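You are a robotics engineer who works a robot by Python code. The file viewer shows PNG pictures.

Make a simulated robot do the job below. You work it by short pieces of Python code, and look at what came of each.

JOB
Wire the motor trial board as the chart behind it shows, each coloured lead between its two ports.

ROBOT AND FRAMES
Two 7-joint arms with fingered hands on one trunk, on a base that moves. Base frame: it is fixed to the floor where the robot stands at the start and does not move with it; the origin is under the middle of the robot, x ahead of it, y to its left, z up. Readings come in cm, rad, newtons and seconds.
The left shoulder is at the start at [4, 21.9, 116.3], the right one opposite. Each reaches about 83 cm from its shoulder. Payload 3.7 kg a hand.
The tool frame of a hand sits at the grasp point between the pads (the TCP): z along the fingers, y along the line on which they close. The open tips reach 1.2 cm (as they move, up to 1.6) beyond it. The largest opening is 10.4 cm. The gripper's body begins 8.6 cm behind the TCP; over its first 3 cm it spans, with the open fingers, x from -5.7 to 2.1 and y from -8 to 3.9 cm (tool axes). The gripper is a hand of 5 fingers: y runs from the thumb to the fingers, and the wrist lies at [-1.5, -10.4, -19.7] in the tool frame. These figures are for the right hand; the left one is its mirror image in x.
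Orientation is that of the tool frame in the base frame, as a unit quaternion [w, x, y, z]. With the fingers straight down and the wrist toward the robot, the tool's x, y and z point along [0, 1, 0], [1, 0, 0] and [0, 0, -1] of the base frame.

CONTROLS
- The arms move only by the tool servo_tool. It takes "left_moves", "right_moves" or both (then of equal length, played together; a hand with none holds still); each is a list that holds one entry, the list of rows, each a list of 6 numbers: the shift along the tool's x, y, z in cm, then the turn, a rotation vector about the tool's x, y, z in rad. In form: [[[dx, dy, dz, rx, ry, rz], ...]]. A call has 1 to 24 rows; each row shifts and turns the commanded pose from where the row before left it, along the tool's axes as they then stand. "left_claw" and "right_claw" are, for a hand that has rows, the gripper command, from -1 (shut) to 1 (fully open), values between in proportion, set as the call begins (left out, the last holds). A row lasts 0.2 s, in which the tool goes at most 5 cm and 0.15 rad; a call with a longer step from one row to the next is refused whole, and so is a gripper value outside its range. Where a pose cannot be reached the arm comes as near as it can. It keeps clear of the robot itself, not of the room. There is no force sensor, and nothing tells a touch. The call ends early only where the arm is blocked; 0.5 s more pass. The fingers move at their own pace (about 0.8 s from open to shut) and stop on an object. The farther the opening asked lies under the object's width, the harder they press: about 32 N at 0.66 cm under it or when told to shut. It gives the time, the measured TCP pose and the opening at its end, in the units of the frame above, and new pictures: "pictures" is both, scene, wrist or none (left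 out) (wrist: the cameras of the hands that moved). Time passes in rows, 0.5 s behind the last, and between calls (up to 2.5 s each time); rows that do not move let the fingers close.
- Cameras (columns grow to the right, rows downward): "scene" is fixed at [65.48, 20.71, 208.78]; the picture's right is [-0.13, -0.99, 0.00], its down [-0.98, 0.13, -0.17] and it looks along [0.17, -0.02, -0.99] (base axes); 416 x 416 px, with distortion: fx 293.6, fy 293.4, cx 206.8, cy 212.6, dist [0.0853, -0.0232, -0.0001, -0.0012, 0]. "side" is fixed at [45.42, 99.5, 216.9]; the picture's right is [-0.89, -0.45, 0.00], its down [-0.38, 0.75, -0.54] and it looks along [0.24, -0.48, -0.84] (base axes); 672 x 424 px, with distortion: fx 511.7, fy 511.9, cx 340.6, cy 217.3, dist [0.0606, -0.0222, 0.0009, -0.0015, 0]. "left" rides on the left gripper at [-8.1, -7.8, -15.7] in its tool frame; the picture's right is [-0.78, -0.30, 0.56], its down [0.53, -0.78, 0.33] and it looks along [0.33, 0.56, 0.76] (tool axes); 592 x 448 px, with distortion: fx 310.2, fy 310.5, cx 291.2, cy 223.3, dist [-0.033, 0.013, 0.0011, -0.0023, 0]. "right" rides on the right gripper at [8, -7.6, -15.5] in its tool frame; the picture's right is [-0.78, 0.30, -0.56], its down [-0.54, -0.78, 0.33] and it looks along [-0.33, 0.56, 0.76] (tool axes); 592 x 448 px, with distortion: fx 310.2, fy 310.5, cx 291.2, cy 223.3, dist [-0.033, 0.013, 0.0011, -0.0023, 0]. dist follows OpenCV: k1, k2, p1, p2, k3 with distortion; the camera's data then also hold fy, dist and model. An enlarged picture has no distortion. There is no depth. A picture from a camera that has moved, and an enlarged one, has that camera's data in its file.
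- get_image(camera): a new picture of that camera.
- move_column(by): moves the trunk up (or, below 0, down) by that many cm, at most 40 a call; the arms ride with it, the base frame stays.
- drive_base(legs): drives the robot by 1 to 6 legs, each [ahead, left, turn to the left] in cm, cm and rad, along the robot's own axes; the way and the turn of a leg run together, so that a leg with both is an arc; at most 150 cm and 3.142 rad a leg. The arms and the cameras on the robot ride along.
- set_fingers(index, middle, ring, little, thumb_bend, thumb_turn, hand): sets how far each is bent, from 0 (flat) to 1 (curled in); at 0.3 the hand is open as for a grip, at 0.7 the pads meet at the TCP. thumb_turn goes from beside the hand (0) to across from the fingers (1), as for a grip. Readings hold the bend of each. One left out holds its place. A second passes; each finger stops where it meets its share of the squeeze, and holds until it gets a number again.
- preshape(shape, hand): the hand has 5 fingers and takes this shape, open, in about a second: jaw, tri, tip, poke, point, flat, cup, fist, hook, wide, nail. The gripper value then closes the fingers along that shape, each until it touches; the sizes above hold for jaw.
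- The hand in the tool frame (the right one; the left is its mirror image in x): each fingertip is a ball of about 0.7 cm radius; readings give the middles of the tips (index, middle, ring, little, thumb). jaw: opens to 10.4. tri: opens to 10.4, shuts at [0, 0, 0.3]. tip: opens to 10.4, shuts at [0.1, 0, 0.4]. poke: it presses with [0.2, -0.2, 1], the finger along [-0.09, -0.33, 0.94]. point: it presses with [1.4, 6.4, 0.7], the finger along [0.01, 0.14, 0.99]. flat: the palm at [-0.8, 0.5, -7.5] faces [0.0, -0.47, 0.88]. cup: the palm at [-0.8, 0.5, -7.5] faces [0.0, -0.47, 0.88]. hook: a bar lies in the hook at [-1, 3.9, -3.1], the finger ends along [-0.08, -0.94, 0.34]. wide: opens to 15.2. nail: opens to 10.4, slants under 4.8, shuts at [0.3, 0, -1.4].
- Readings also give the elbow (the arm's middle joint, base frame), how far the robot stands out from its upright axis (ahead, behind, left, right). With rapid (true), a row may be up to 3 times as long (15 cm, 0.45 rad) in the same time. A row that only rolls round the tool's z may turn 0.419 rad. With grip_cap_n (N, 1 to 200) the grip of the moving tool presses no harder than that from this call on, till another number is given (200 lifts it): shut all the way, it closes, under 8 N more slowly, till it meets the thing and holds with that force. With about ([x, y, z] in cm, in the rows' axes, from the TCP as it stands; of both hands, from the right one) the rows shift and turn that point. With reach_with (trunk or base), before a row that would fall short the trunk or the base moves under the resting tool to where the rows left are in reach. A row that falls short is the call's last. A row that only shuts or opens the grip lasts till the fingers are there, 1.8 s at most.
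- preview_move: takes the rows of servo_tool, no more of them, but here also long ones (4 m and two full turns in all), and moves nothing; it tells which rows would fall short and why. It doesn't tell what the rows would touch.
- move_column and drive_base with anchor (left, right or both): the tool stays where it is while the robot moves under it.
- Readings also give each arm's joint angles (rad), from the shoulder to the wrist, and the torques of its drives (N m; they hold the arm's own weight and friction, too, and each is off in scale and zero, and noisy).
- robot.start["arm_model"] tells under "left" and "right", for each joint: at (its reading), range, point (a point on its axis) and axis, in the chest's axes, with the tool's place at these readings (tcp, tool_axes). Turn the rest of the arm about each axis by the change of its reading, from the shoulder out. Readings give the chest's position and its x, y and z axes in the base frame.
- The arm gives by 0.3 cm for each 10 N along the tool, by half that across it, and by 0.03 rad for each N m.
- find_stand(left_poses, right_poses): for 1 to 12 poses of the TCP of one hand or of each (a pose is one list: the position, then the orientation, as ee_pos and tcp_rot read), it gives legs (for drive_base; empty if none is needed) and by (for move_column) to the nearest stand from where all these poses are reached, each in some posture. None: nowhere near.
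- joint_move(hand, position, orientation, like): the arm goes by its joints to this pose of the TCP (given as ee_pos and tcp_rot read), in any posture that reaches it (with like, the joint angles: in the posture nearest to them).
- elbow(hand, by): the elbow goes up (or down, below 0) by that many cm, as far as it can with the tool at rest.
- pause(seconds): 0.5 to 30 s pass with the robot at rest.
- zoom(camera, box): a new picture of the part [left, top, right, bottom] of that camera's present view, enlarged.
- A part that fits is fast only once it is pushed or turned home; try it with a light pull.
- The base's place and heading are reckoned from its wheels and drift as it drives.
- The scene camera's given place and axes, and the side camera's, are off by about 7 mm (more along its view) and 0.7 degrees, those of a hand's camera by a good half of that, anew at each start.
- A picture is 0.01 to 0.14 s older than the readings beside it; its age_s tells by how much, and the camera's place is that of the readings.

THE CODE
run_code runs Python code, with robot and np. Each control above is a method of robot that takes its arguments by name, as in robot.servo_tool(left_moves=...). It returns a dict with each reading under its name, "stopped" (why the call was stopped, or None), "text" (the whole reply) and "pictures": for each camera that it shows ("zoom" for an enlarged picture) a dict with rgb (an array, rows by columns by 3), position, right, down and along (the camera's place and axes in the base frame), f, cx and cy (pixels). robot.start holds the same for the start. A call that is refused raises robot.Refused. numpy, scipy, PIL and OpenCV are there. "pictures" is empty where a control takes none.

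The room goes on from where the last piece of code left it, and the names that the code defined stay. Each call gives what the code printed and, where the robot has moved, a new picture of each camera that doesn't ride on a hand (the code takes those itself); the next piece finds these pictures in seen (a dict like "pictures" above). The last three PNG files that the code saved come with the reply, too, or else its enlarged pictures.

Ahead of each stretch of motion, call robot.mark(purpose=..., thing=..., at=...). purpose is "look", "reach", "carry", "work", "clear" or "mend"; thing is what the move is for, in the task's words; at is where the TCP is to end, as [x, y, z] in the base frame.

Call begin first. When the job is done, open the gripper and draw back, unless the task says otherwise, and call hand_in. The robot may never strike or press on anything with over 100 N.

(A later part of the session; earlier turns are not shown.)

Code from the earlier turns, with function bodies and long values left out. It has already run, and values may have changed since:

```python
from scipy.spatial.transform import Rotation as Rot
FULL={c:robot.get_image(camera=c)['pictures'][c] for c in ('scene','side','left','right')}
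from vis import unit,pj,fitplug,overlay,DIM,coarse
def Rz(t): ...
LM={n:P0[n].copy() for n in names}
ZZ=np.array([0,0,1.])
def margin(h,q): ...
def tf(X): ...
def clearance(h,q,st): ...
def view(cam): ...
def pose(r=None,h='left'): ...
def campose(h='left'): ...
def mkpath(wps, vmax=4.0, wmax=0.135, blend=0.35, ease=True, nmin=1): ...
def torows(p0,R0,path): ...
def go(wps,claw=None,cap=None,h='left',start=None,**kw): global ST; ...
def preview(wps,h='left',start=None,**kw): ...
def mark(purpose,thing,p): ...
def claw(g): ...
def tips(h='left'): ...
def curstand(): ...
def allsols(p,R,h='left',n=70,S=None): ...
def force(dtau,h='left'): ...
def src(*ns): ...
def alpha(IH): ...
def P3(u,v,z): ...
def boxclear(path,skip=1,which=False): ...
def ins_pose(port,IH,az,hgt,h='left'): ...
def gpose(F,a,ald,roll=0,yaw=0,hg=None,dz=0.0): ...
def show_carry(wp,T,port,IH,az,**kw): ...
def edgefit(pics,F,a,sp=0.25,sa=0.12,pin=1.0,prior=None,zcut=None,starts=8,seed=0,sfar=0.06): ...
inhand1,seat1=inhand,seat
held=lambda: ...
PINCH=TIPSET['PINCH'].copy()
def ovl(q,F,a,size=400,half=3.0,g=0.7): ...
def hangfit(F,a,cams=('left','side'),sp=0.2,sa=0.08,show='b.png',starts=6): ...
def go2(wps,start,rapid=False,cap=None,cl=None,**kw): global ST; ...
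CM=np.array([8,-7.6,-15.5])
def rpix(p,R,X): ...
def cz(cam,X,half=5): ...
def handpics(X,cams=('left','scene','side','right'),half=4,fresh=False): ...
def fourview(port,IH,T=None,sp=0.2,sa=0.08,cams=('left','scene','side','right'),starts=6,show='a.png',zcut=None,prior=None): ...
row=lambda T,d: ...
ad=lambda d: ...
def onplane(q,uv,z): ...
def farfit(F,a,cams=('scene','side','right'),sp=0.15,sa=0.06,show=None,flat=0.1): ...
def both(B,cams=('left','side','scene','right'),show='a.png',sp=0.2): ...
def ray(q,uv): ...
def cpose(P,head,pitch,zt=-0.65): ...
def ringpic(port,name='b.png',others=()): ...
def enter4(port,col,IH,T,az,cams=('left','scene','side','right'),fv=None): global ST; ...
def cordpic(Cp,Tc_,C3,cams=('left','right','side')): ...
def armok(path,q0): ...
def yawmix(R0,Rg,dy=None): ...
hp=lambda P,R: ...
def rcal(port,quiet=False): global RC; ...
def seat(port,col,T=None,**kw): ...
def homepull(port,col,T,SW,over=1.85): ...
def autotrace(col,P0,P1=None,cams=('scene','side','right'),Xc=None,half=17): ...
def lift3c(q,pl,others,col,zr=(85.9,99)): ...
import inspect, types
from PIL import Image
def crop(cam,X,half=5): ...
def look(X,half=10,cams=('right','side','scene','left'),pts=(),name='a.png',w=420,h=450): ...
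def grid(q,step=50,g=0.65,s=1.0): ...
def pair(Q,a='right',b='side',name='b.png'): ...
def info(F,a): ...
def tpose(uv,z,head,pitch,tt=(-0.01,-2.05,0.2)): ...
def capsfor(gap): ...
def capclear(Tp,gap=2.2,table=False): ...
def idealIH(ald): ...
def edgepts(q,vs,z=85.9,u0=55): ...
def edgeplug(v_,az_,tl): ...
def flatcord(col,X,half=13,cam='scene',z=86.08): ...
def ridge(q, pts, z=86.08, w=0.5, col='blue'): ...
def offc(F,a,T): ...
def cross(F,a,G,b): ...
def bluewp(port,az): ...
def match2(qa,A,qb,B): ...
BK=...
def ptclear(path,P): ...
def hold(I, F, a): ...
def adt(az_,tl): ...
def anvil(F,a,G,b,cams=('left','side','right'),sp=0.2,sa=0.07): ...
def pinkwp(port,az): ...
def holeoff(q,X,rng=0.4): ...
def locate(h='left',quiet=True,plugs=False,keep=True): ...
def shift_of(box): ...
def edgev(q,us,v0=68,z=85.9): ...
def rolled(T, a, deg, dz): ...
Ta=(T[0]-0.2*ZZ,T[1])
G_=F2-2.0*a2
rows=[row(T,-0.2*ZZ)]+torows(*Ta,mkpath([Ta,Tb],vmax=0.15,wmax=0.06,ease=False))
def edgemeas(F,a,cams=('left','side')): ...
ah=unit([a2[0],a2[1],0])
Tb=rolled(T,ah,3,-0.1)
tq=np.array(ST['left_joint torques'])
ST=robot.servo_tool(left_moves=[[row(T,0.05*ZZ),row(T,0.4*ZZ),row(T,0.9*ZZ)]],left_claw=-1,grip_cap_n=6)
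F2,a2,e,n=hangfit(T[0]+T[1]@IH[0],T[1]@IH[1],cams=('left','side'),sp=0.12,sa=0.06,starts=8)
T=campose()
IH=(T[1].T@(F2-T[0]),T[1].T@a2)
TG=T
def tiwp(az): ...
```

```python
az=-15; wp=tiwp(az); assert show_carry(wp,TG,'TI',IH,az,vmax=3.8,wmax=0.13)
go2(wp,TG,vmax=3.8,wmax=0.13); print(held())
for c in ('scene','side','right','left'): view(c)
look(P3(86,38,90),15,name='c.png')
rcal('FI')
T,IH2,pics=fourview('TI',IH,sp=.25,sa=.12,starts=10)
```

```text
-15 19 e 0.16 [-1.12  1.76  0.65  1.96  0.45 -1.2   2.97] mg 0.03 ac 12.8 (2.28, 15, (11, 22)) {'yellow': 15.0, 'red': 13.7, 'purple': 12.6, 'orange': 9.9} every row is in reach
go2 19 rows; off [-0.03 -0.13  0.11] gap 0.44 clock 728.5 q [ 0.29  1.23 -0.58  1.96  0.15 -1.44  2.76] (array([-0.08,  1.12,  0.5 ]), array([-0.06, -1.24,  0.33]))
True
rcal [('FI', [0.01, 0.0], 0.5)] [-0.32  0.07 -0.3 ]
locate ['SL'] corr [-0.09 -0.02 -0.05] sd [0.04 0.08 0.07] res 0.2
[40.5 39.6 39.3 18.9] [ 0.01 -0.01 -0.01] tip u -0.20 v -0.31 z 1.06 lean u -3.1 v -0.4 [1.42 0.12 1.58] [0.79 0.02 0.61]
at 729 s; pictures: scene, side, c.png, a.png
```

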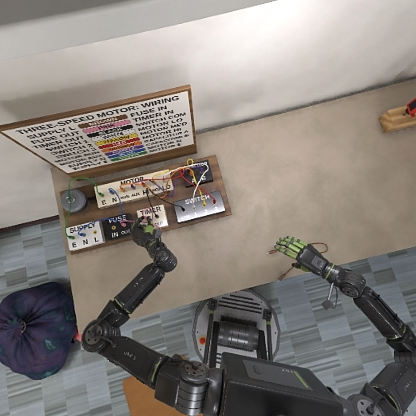

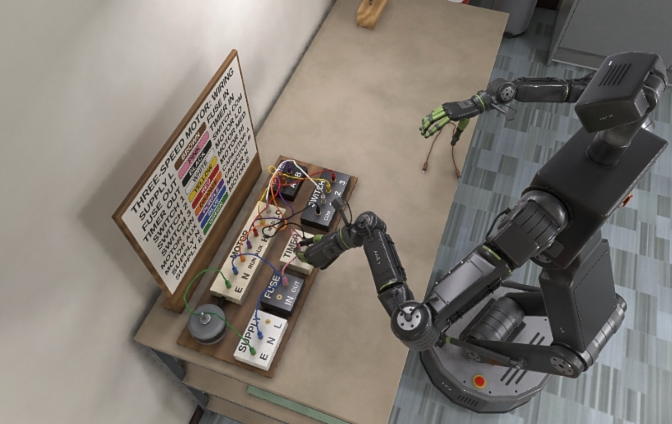

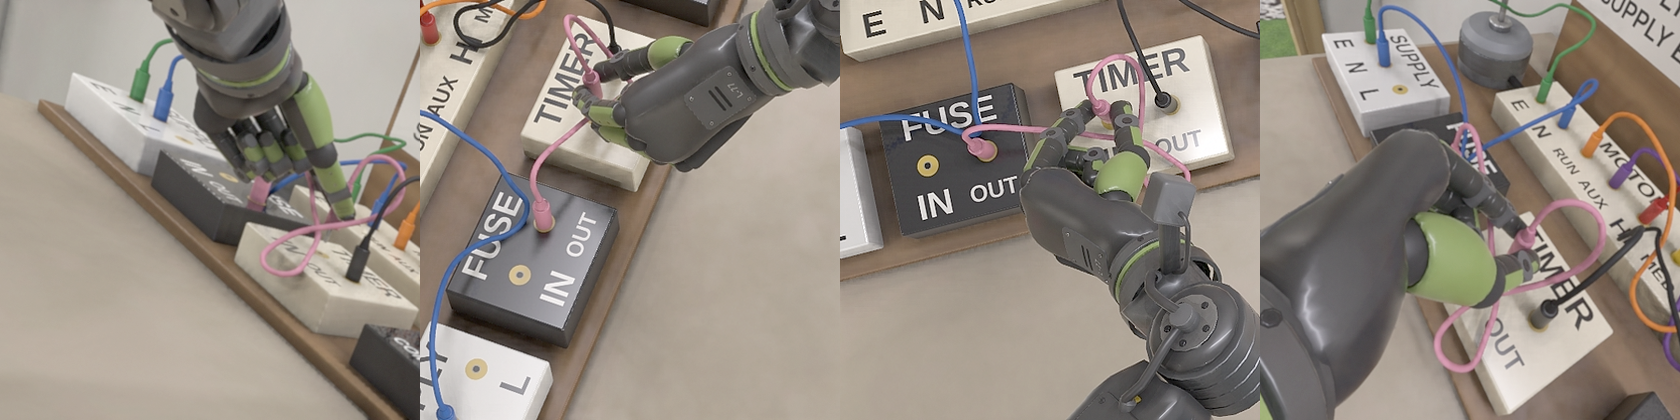

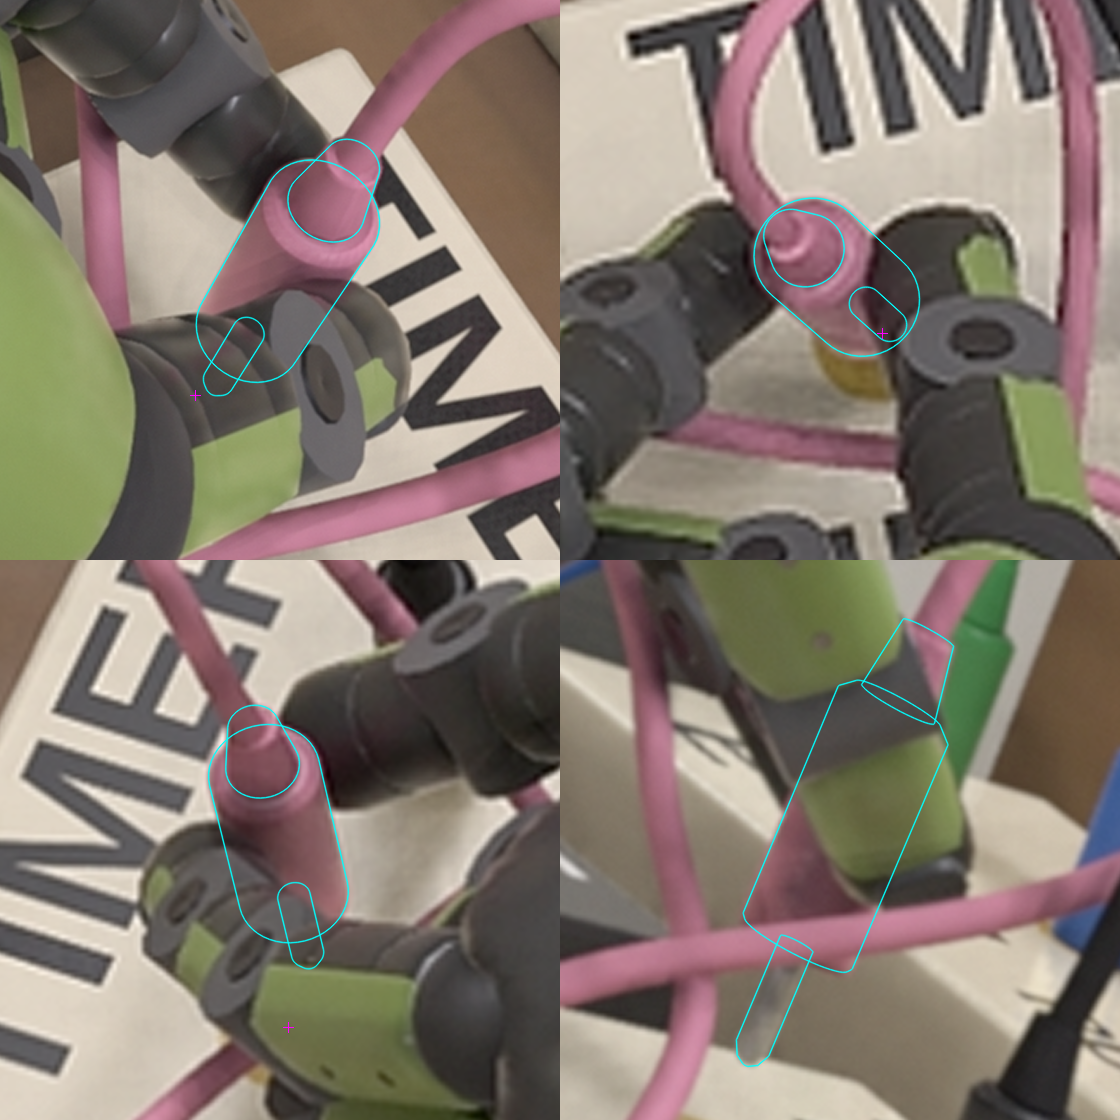

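```python
T,SW=enter4('TI','pink',IH2,T,az)
```

```text
go2 2 rows; off [-0.1   0.14 -0.01] gap 0.66 clock 729.3 q [ 0.27  1.22 -0.59  1.94  0.12 -1.42  2.77] (array([-0.1 ,  1.07,  0.36]), array([-0.06, -1.24,  0.33]))
locate ['SL'] corr [-0.06  0.01  0.  ] sd [0.04 0.08 0.07] res 0.1
[38.3 37.4 37.6 23. ] [ 0.02 -0.02  0.  ] tip u -0.05 v 0.07 z 0.31 lean u -1.7 v 1.1 [1.37 0.15 1.58] [0.79 0.04 0.61]
(array([-0.1 ,  1.07,  0.36]), array([-0.11, -1.12,  0.28])) [0.1 0.1 3.8]
locate ['SL', 'FI'] corr [0.01 0.02 0.04] sd [0.04 0.06 0.06] res 0.1
[37.7 37.4 36.8 24.6] [0.   0.01 0.01] tip u 0.05 v 0.09 z -0.41 lean u 0.9 v 0.8 [1.26 0.18 1.62] [0.76 0.05 0.65]
locate ['SL', 'FI'] corr [ 0.03 -0.01  0.01] sd [0.04 0.06 0.06] res 0.3
seat4 TI pink gap 0.65 lean u 0.1 v -0.5 [39.1 41.5 38.7 23.7] [ 0.03  0.01 -0.01]
force [-1.5 -0.4  6.6] pinch rel plug: fw -0.10 side -0.06 up -0.05 (array([-0.05,  1.05,  0.34]), array([-0.1 , -1.05,  0.34]))
at 731 s; pictures: scene, side, b.png, a.png, c.png
```

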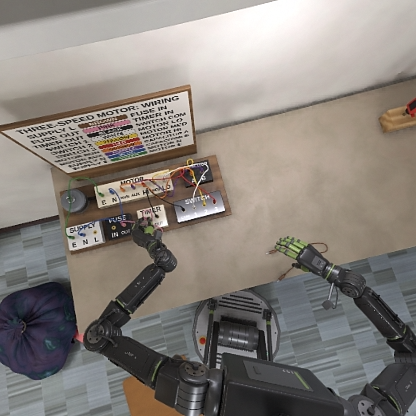

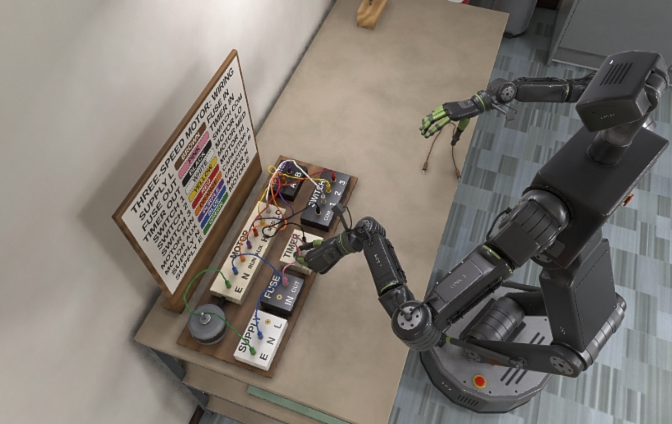

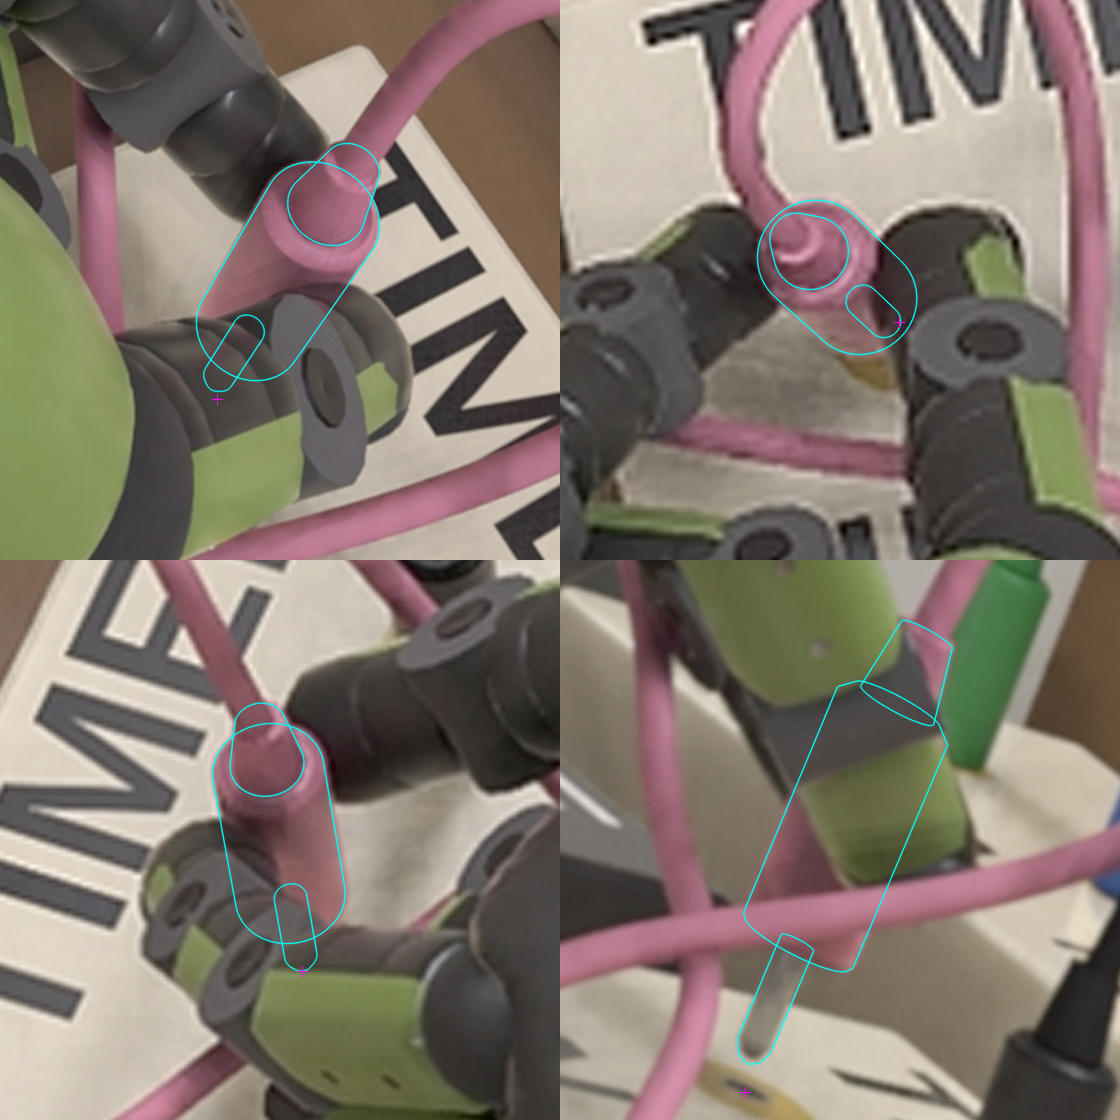

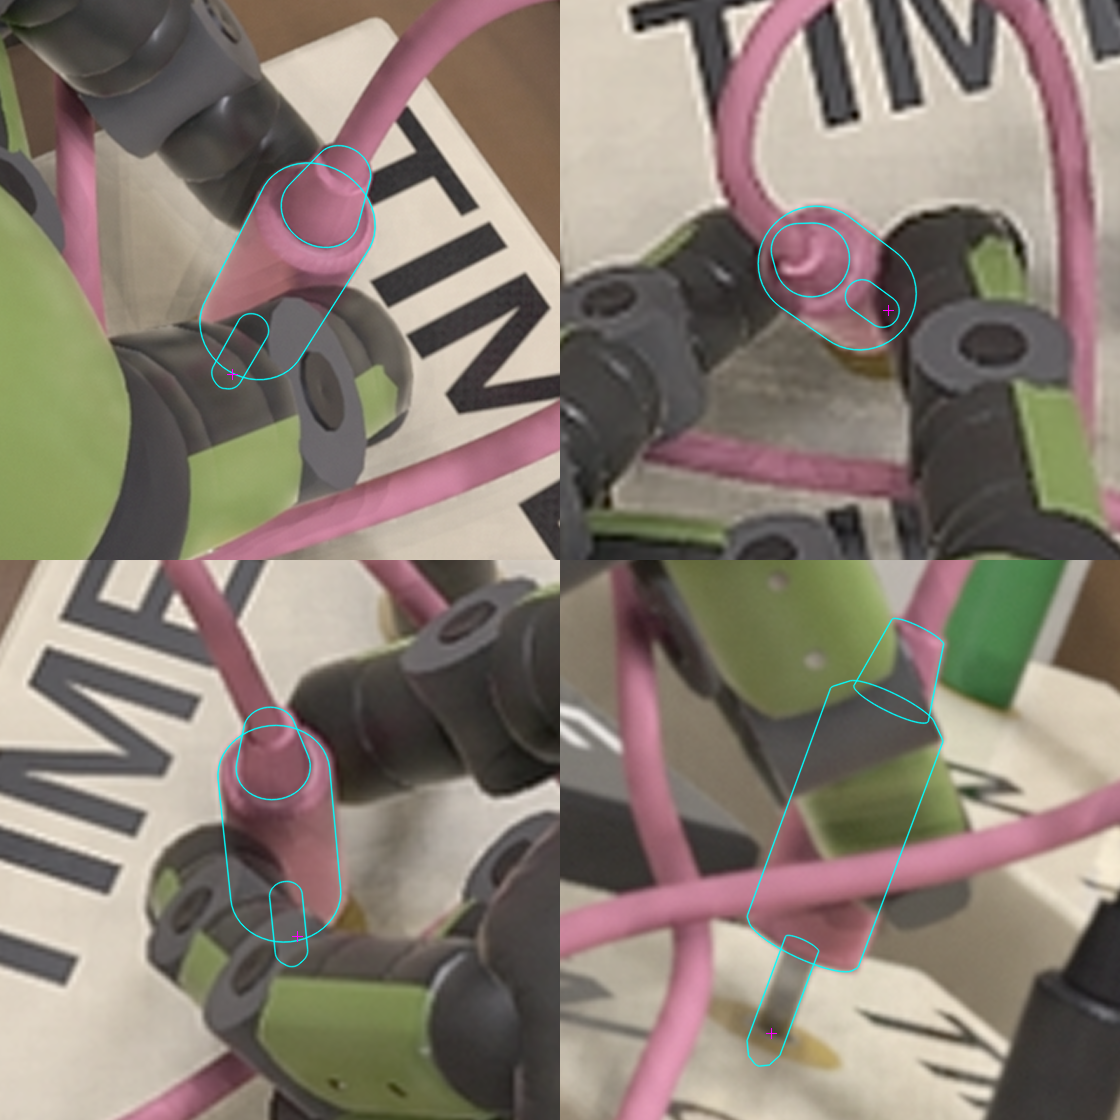

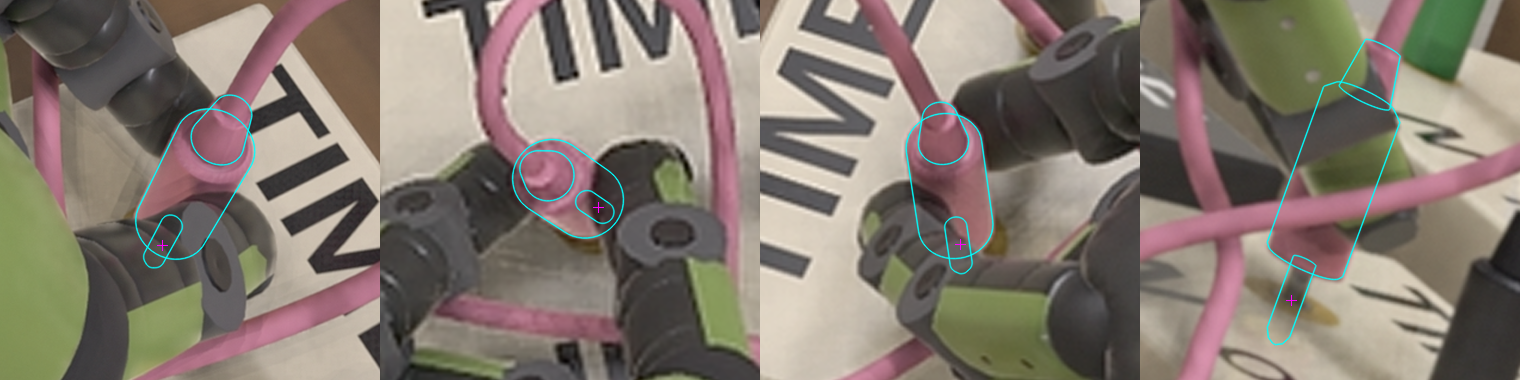

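```python
T=homepull('TI','pink',T,SW); print(tips())
```

```text
locate ['SL', 'FI'] corr [-0.01  0.06  0.14] sd [0.04 0.07 0.06] res 0.5
rcal: no ring
seat4 TI pink gap 0.04 lean u -0.8 v -0.6 [37.8 41.7 41.3 14.5] [ 0.06 -0.01 -0.03]
force [-0.5  2.  14.6] load 1.25 pinch rel plug: fw -0.09 side -0.11 up -0.27
pull [  2.9  -0.1 -21.4]
locate ['SL', 'FI'] corr [ 0.06 -0.13 -0.08] sd [0.04 0.07 0.06] res 0.6
rcal: no ring
seat4 TI pink gap 0.16 lean u 0.7 v -0.3 [36.7 39.3 38.1  7. ] [0.06 0.   0.  ]
(array([-0.05,  1.05,  0.34]), array([-0.03, -0.87,  0.19]))
at 734 s; pictures: scene, side, a.png, b.png
```

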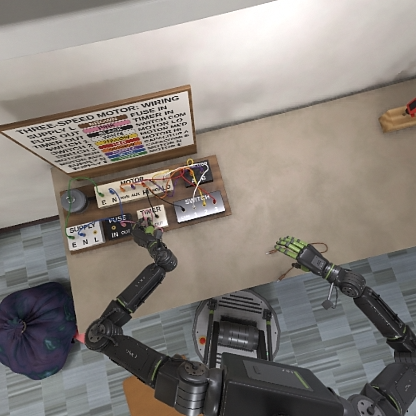

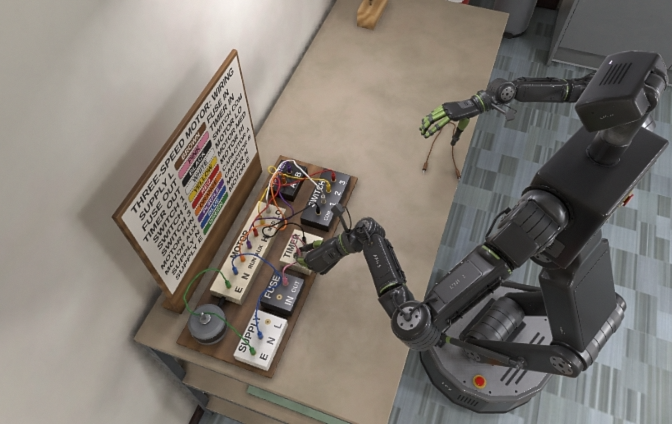

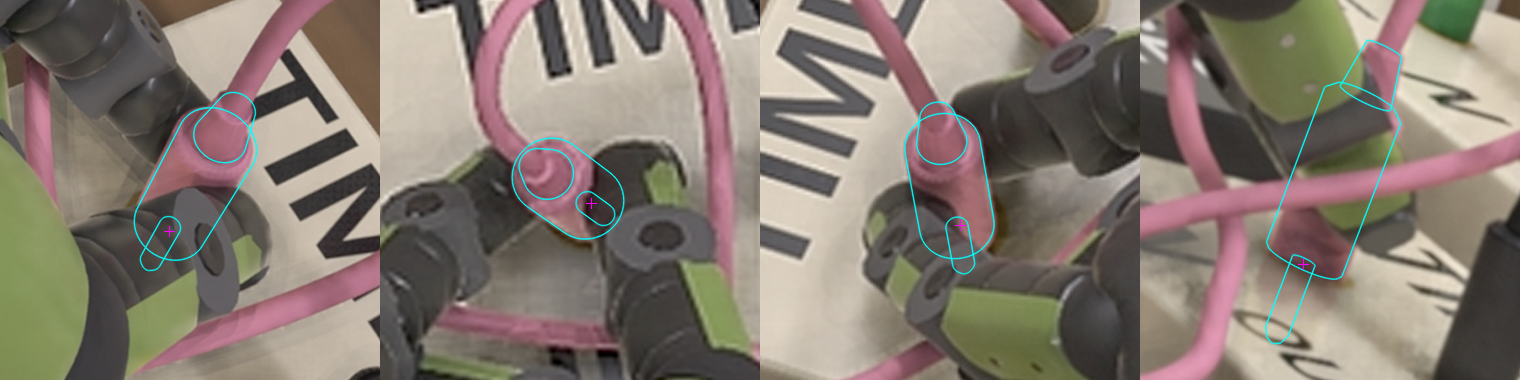

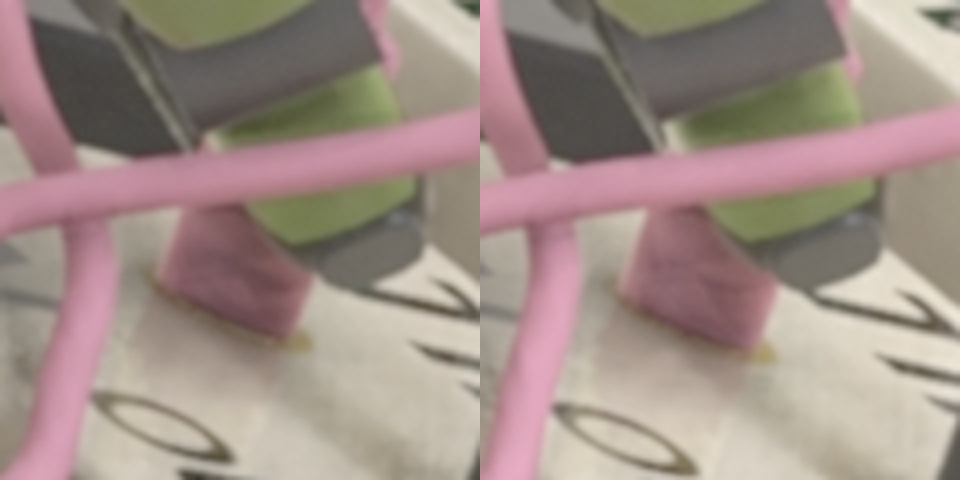

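```python
for c in ('scene','side','right'): view(c)
Xc=P3(61,-22,86.4); Q={c:cz(c,Xc,17) for c in ('scene','side')}; print(pair(Q,'scene','side','a.png')); Image.fromarray(grid(FULL['right'],s=1.5)).save('b.png')
TR=pose(h='right'); print(tf(TR[0]),TR[0][2],TR[1].round(2),ST['right_joint angles'],ST['right_finger_gap'],curstand())
```

```text
416
[ 63.801 -15.362] 99.29 [[-0.71  0.64  0.29]
 [ 0.69  0.53  0.5 ]
 [ 0.16  0.55 -0.82]] [0.674, 0.876, -0.902, 2.009, 1.553, -0.525, -0.351] 10.37 (np.float64(24.380624766150348), np.float64(9.864742596926446), np.float64(-0.30553282732098225), np.float64(122.49))
at 734 s; pictures: a.png, b.png
```

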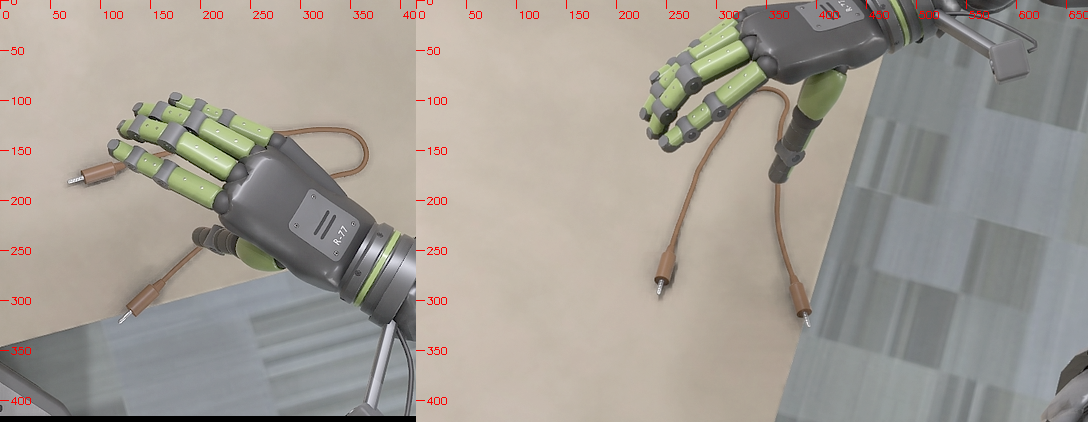

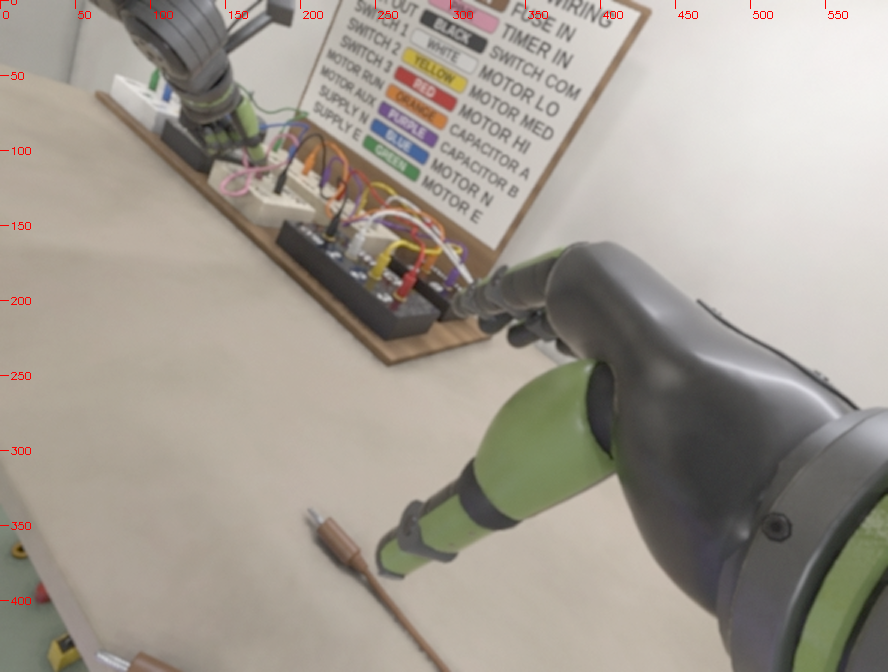

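```python
BR=[]; ims=[]
for f_,r_ in (((84,178),(114,170)),((132,309),(156,288))):
    F_=onplane(Q['scene'],f_,86.48); a_=unit(F_-onplane(Q['scene'],r_,86.48)); F_,a_,im=farfit(F_,a_,cams=('scene','side'),flat=0.03); F_[2]=86.5; BR.append((F_,unit([a_[0],a_[1],0]))); ims.append(im)
Image.fromarray(np.vstack(ims)).save('a.png')
print(edgepts(cz('scene',P3(55,-8,85.9),5),[-11,-8,-5]))
for k,(F_,a_) in enumerate(BR):
    for pitch in (48,60,75,90,105,120):
        Tg=gpose(F_,a_,pitch,dz=0.15); S_=allsols(*Tg,n=25); S_=[s_[-1] if isinstance(s_,tuple) else s_ for s_ in S_]
        print(k,pitch,len(S_),[(np.round(s_,1).tolist(),round(margin('left',s_),2),round(float(clearance('left',s_,curstand())),0)) for s_ in S_ if s_[1]>0.2 and s_[2]<0.8][:2])
```

```text
farfit u,v [ 66.05 -12.66] rest 0.00 az 92.4 tilt -0.3 [61.7 60.4]
farfit u,v [ 54.78 -13.34] rest -0.02 az 117.3 tilt 0.2 [56.4 57. ]
[np.float64(54.7), np.float64(54.68), np.float64(54.66)]
0 48 0 []
0 60 2 []
0 75 4 []
0 90 5 []
0 105 8 [([1.1, 0.2, -1.7, 1.8, -2.7, 1.6, -1.0], np.float64(0.16), 9.0), ([0.9, 0.2, -1.4, 1.8, 0.2, -1.7, 2.0], np.float64(0.33), 8.0)]
0 120 5 [([0.5, 0.3, -1.1, 1.9, -0.1, -1.5, 1.8], np.float64(0.55), 4.0), ([1.4, 0.3, -2.1, 1.9, -2.8, 1.3, -0.4], np.float64(0.09), 10.0)]
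1 48 0 []
1 60 0 []
1 75 2 []
1 90 2 []
1 105 2 []
1 120 2 []
at 734 s; pictures: a.png
```

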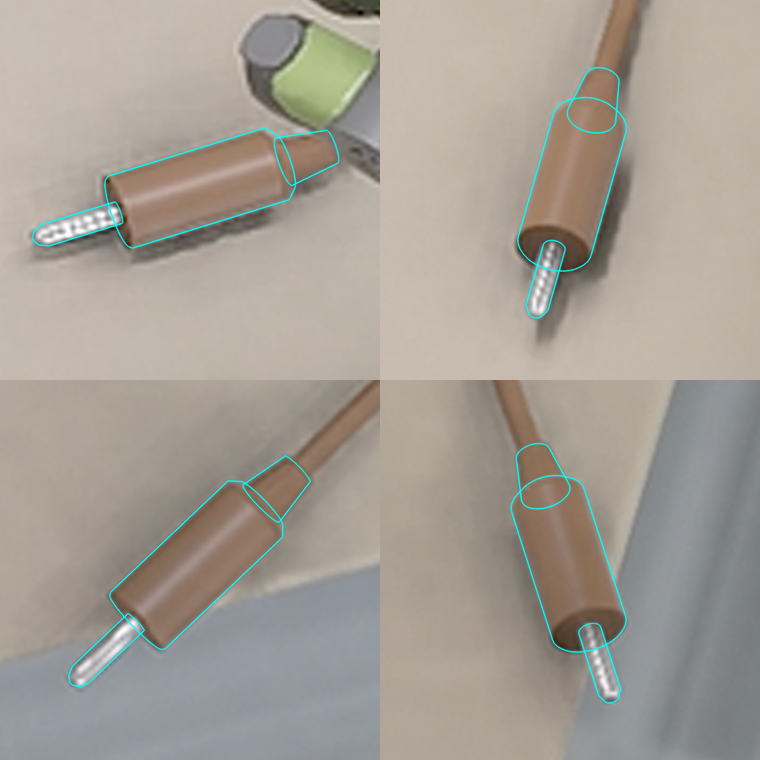

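```python
def good(Tg,n=25):
    S_=[s_[-1] if isinstance(s_,tuple) else s_ for s_ in allsols(*Tg,n=n)]
    S_=[s_ for s_ in S_ if s_[1]>0.0 and s_[2]<0.9 and s_[5]<0.2 and s_[6]>-0.5]; S_.sort(key=lambda s_:-min(margin('left',s_),clearance('left',s_,curstand())/20))
    return (np.round(S_[0],1).tolist(),round(float(margin('left',S_[0])),2),round(float(clearance('left',S_[0],curstand())))) if S_ else None
for v_ in (5,15,25,35):
    for az_ in (100,112):
        print('edge',v_,az_,good(gpose(P3(54.9,v_,86.5)+1.85*ad(az_),ad(az_),47,dz=0.15),16))
for u_,v_ in ((69.5,10),(62,24),(70,20),(74,28)):
    for az_ in (-122,-135):
        print('trail',u_,v_,az_,[good(gpose(P3(u_,v_,86.5),ad(az_),pt,dz=0.15),14) for pt in (47,65)])
```

```text
edge 5 100 None
edge 5 112 None
edge 15 100 ([1.5, 0.1, -2.3, 2.1, 1.4, -1.9, 2.5], 0.15, 6)
edge 15 112 ([1.5, 0.2, -2.2, 2.1, 1.5, -1.9, 2.6], 0.1, 9)
edge 25 100 ([1.5, 0.4, -2.5, 2.4, 1.2, -1.9, 2.6], 0.08, 1)
edge 25 112 ([1.4, 0.5, -2.4, 2.3, 1.3, -1.9, 2.6], 0.09, 5)
edge 35 100 None
edge 35 112 None
trail 69.5 10 -122 [([1.5, 0.7, -2.1, 1.2, 2.5, -1.6, 2.9], 0.09, 3), None]
trail 69.5 10 -135 [([1.3, 0.7, -1.8, 1.1, 2.2, -1.8, 2.9], 0.12, 3), None]
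trail 62 24 -122 [([1.7, 1.1, -2.5, 1.6, 2.4, -1.5, 2.8], 0.1, 9), None]
trail 62 24 -135 [([0.9, 1.2, -1.4, 1.6, 2.0, -1.9, 2.9], 0.08, 8), None]
trail 70 20 -122 [None, None]
trail 70 20 -135 [([1.2, 0.9, -1.6, 1.1, 2.0, -1.9, 2.8], 0.08, 2), ([1.7, 0.8, -2.5, 1.4, 2.3, -1.5, 2.9], 0.08, 7)]
trail 74 28 -122 [([1.3, 1.0, -1.8, 0.9, 2.2, -1.9, 2.6], 0.08, 1), ([1.5, 1.0, -2.1, 1.2, 2.1, -1.7, 2.9], 0.08, 5)]
trail 74 28 -135 [([1.4, 0.9, -2.1, 0.8, 2.2, -1.9, 2.4], 0.08, 1), ([1.2, 1.0, -1.6, 1.2, 1.8, -1.9, 2.8], 0.08, 5)]
at 734 s; pictures: none, as the robot has not moved
```

```python
for k in (0,1):
  for pitch in (55,62,70,80,90):
    Tg=gpose(*BR[k],pitch,dz=0.15); S_=[s_[-1] if isinstance(s_,tuple) else s_ for s_ in allsols(*Tg,n=40)]
    print(k,pitch,[(np.round(s_,1).tolist(),round(float(margin('left',s_)),2),round(float(clearance('left',s_,curstand())))) for s_ in S_ if s_[5]<0.3][:3])
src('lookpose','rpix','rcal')
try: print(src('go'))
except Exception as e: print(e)
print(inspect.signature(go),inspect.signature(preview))
```

```text
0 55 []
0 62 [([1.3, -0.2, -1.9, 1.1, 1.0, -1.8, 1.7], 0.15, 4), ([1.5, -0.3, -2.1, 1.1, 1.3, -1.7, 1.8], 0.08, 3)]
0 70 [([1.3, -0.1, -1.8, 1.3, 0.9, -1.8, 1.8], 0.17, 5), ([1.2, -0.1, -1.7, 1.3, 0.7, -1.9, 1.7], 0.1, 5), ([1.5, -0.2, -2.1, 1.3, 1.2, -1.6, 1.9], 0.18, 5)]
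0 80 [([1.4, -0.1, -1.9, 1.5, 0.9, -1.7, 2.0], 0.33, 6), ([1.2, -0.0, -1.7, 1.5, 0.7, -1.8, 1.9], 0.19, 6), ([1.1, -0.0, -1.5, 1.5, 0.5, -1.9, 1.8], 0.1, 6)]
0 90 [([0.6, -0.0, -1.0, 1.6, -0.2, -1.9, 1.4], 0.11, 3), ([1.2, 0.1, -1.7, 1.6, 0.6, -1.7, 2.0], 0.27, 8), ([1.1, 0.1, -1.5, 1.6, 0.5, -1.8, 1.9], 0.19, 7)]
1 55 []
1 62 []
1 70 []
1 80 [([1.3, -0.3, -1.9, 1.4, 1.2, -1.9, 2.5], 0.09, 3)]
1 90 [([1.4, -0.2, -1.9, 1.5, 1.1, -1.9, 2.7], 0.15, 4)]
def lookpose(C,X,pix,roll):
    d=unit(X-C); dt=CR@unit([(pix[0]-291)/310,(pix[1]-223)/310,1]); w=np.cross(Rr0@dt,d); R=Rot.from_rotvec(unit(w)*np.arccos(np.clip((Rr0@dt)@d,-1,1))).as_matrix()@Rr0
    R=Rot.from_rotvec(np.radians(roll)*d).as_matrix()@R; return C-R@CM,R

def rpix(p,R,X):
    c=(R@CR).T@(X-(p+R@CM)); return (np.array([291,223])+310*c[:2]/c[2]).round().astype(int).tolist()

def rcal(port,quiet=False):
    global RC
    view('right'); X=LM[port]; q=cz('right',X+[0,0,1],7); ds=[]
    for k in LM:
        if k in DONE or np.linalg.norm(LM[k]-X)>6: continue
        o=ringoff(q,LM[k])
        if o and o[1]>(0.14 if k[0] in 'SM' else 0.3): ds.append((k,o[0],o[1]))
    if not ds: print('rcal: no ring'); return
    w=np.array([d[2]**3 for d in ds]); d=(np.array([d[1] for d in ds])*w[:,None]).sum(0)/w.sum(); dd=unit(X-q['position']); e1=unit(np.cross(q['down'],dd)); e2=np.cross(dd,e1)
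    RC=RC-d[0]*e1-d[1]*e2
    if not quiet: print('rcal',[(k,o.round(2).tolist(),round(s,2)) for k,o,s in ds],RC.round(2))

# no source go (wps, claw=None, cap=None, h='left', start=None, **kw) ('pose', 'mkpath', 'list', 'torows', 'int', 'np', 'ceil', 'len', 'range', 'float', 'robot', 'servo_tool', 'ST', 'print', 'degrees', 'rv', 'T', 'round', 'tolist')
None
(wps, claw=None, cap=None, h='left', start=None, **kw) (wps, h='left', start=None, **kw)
at 734 s; pictures: none, as the robot has not moved
```

```python
T=campose(); q0=np.array(ST['left_joint angles']); TR=pose(h='right')
Rn=Rz(np.radians(14))@TR[1]; Cn=P3(47,-49,111); TRn=(Cn-Rn@CM,Rn); print(tf(TRn[0]),TRn[0][2],[rpix(*TRn,X_) for X_ in (LM['FI'],P3(55.6,-15,86.5),P3(69,67,86.5),P3(67,25,86.5))])
def bothrows(wl,Tl,wr,Tr,lead=1,**kw):
    pl=mkpath([Tl]+wl,**kw); rl=[[0.]*6]*lead+torows(*Tl,pl); rr=torows(*Tr,mkpath([Tr]+wr,vmax=4)); n=max(len(rl),len(rr))
    return rl+[[0.]*6]*(n-len(rl)),rr+[[0.]*6]*(n-len(rr)),pl
for k,pitch in ((1,92),(1,100),(0,85)):
    TGf=gpose(*BR[k],pitch,dz=0.15); mix=yawmix(T[1],TGf[1]); f=unit([T[1][0,2],T[1][1,2],0]); p1=T[0]-3.5*f+[0,0,3.2]
    wp=[(p1,T[1]),(P3(80,22,101),mix(0.2,0.2)),(TGf[0]+P3(4,6,9),mix(0.85,0.85)),(TGf[0]+[0,0,2.6],TGf[1])]
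    rl,rr,pl=bothrows(wp+[TGf],T,[TRn],TR,vmax=4.2,wmax=0.135); s,q1=armok(pl,q0); print(k,pitch,len(rl),s,q1.round(2),ptclear(pl[1:],BK),boxclear(pl[2:],1,True))
    print('   ',robot.preview_move(left_moves=[rl],right_moves=[rr])['text'].split('\n')[0][:420])
```

```text
[ 61.213 -40.953] 101.24010061160581 [[172, 91], [54, 213], [66, 46], [91, 102]]
1 92 19 e 0.08 mg 0.03 ac 4.2@17/18 [ 1.39 -0.23 -1.95  1.56  1.13 -1.83  2.77] (np.float64(5.1), 0) (1.54, 15, (10, 7))
    left hand would fall short: row 11, 12, 13, 14, 15, 16 (row 11: the arm would meet the robot's body; short by 0.9 cm and 0.017 rad; another posture of the arm reaches the last pose; with reach_with the robot looks for a place from which the rows are in reach)
1 100 19 e 0.11 mg 0.03 ac 4.7@17/18 [ 1.32 -0.17 -1.91  1.67  0.94 -1.88  2.87] (np.float64(5.1), 0) (1.53, 15, (10, 7))
    left hand would fall short: row 12, 13, 14, 15, 16 (row 12: the arm would meet the robot's body; short by 1.2 cm and 0.017 rad; another posture of the arm reaches the last pose; with reach_with the robot looks for a place from which the rows are in reach)
0 85 18 e 0.00 mg 0.03 ac 7.0@16/17 [ 1.28  0.04 -1.76  1.54  0.74 -1.73  2.01] (np.float64(5.1), 0) (1.53, 14, (10, 7))
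    every row is in reach
at 734 s; pictures: scene, side
```

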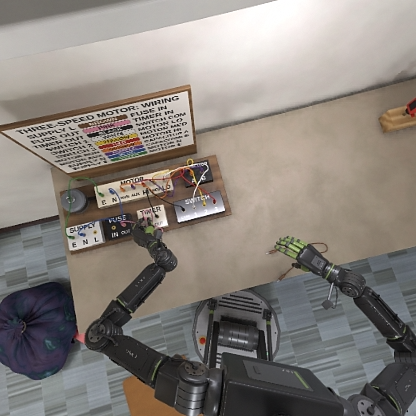

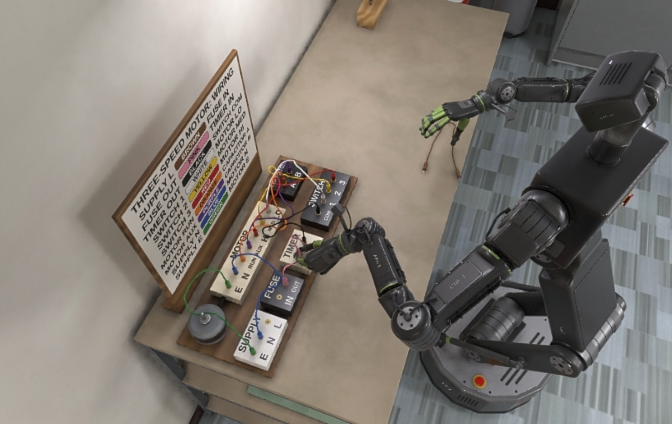

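```python
F0,a0=BR[0]; TGf=gpose(F0,a0,84,dz=0.15); mix=yawmix(T[1],TGf[1]); f=unit([T[1][0,2],T[1][1,2],0]); p1=T[0]-3.5*f+[0,0,3.2]
wp=[(p1,T[1]),(P3(80,24,101),mix(0.2,0.2)),(TGf[0]+P3(2,6,9),mix(0.85,0.85)),(TGf[0]+[0,0,2.6],TGf[1])]
rl,rr,pl=bothrows(wp,T,[TRn],TR,vmax=4.2,wmax=0.135)
Te=gpose(P3(73.5,53,86.5),ad(125),84,dz=0.3); mx=yawmix(TGf[1],Te[1])
drag=[(TGf[0]+P3(2,0.5,1.6),mx(0.03,0)),(P3(77,-8,88.6),mx(0.2,0)),(P3(78,12,88.6),mx(0.4,0.3)),(P3(75.5,38,88.6),mx(0.8,0.8)),(Te[0]+P3(0.5,-1.5,1.2),mx(0.98,1)),Te]
s,q1=armok(mkpath([T]+wp+[TGf]),q0); pd=mkpath([TGf]+drag,vmax=4.5); print(len(rl),s,len(pd),armok(pd,q1),boxclear(pd,1,True))
r=robot.preview_move(left_moves=[rl],right_moves=[rr])['text'].split('\n')[0]; print(r[:300]); assert r.startswith('every')
mark('reach','brown lead, inner plug (right hand steps aside)',TGf[0]); ST=robot.servo_tool(left_moves=[rl],right_moves=[rr],left_claw=claw(1.9),grip_cap_n=200); print(ST['stopped'],ST['clock'],tips(),np.round(ST['left_joint angles'],2))
for c in ('scene','side','right'): view(c)
rcal('FI'); rcal('FI')
(F0,a0),=both([(F0,a0)],cams=('left','side','scene')); info(F0,a0)
im=look(P3(89,34,91),9,cams=('scene','side','right'),w=480,name=None); Image.fromarray(np.hstack([im,ringpic('TI',None)])).save('b.png')
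r_=seat1('TI','pink',cams=('scene','side'),held=False,zs=(-1.0,-1.4),show=None); Image.fromarray(FULL['right']['rgb']).save('c.png')
```

```text
17 e 0.00 mg 0.03 ac 6.9@17/18 18 ('e 0.00 mg 0.30 ac 7.3@0/18', array([ 1.138,  1.832, -1.806,  1.939,  0.599, -0.928,  1.66 ])) (1.67, 17, (10, 7))
every row is in reach
None 738.7 (array([-0.12,  1.73,  0.41]), array([ 0.01, -1.81,  0.33])) [ 1.46  0.   -1.88  1.58  0.93 -1.68  2.1 ]
rcal: no ring
rcal: no ring
[37.   3.7  7.7] [ 0.01 -0.08  0.02] [-0.07  0.1   0.02] az 91.7 tilt -1.1 rest 0.04
F [ 66.   -12.56] 86.52 az 91.7 tilt -1.1 rest 0.04 pinch above table 0.66
seat TI pink gap -0.04 tip u 0.02 v 0.03 lean u 1.1 v -0.1 score 144 [92, 109] [0.017, 0.012] sd 0.05
at 739 s; pictures: scene, side, a.png, b.png, c.png
```

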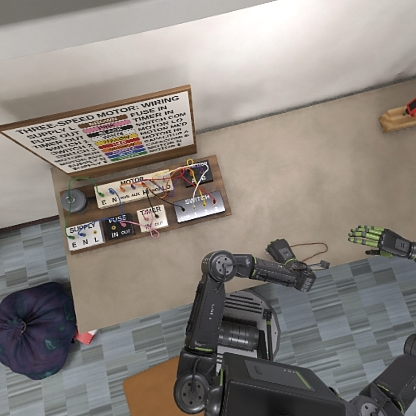

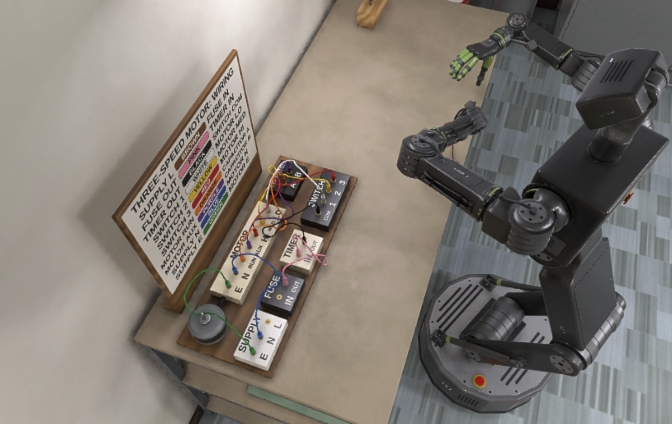

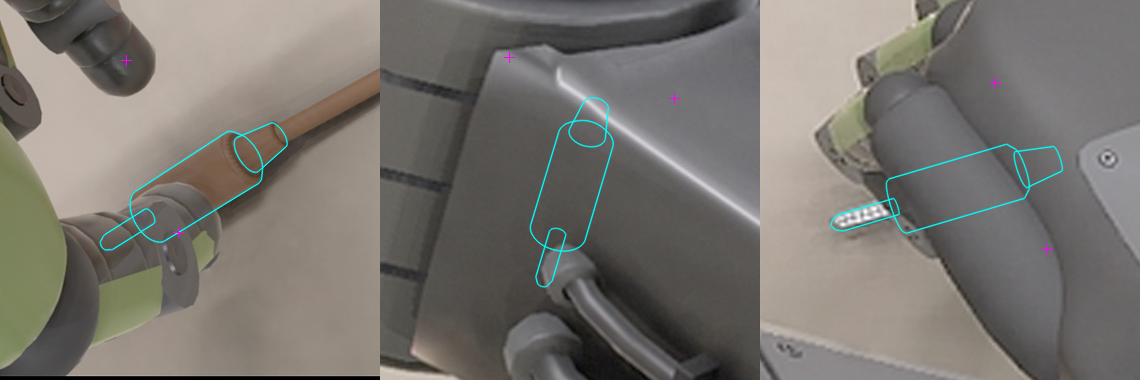

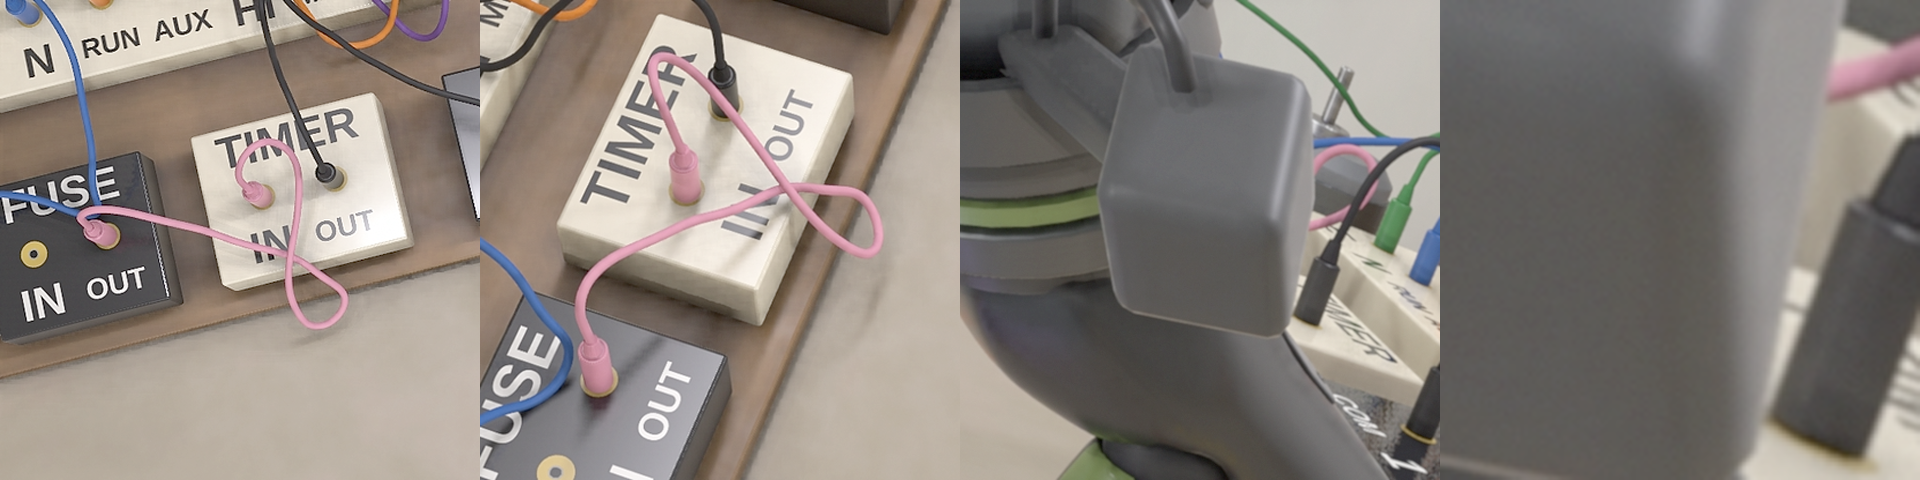

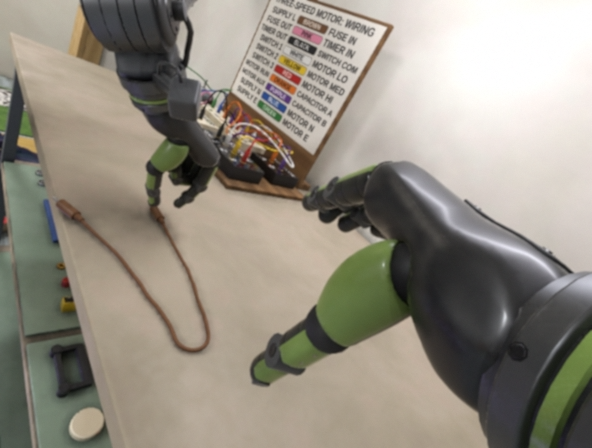

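```python
F0[2]=86.5; a0=unit([a0[0],a0[1],0]); TGf=gpose(F0,a0,84,dz=0.18,hg=1.7); T=campose(); tq=np.array(ST['left_joint torques'])
go2([(TGf[0]+[0,0,1.0],TGf[1]),TGf],T,vmax=0.9,blend=0.2); print('force',force(np.array(ST['left_joint torques'])-tq))
for c in ('side','right','scene'): view(c)
(F1,a1),=both([(F0,a0)],cams=('left','right'),show='b.png',sp=0.15); T=campose(); e=T[0]+T[1]@PINCH-(F1-1.7*a1); print(offc(F1,a1,T),'side %.2f'%(e@T[1][:,1]),[(T[0]+T[1]@t)[2].round(2) for t in tips()])
look(F1-1.7*a1,3,cams=('right','left'),w=560,pts=[T[0]+T[1]@t for t in tips()]);
```

```text
go2 4 rows; off [0.06 0.2  0.27] gap 2.2 clock 739.9 q [ 1.42  0.02 -1.91  1.57  0.89 -1.65  2.1 ] (array([-0.12,  1.73,  0.41]), array([ 0.01, -1.81,  0.33]))
force [ 1.5 -0.3 -1.9]
[34.5 37.1] [ 0.18 -0.04  0.05] [0.07 0.11 0.02] az 91.8 tilt 0.2 rest 0.04
pinch line off the axis 0.39; index at 1.82, thumb at 1.70 behind the face side 0.03 [np.float64(86.87), np.float64(86.96)]
at 740 s; pictures: scene, side, b.png, a.png
```

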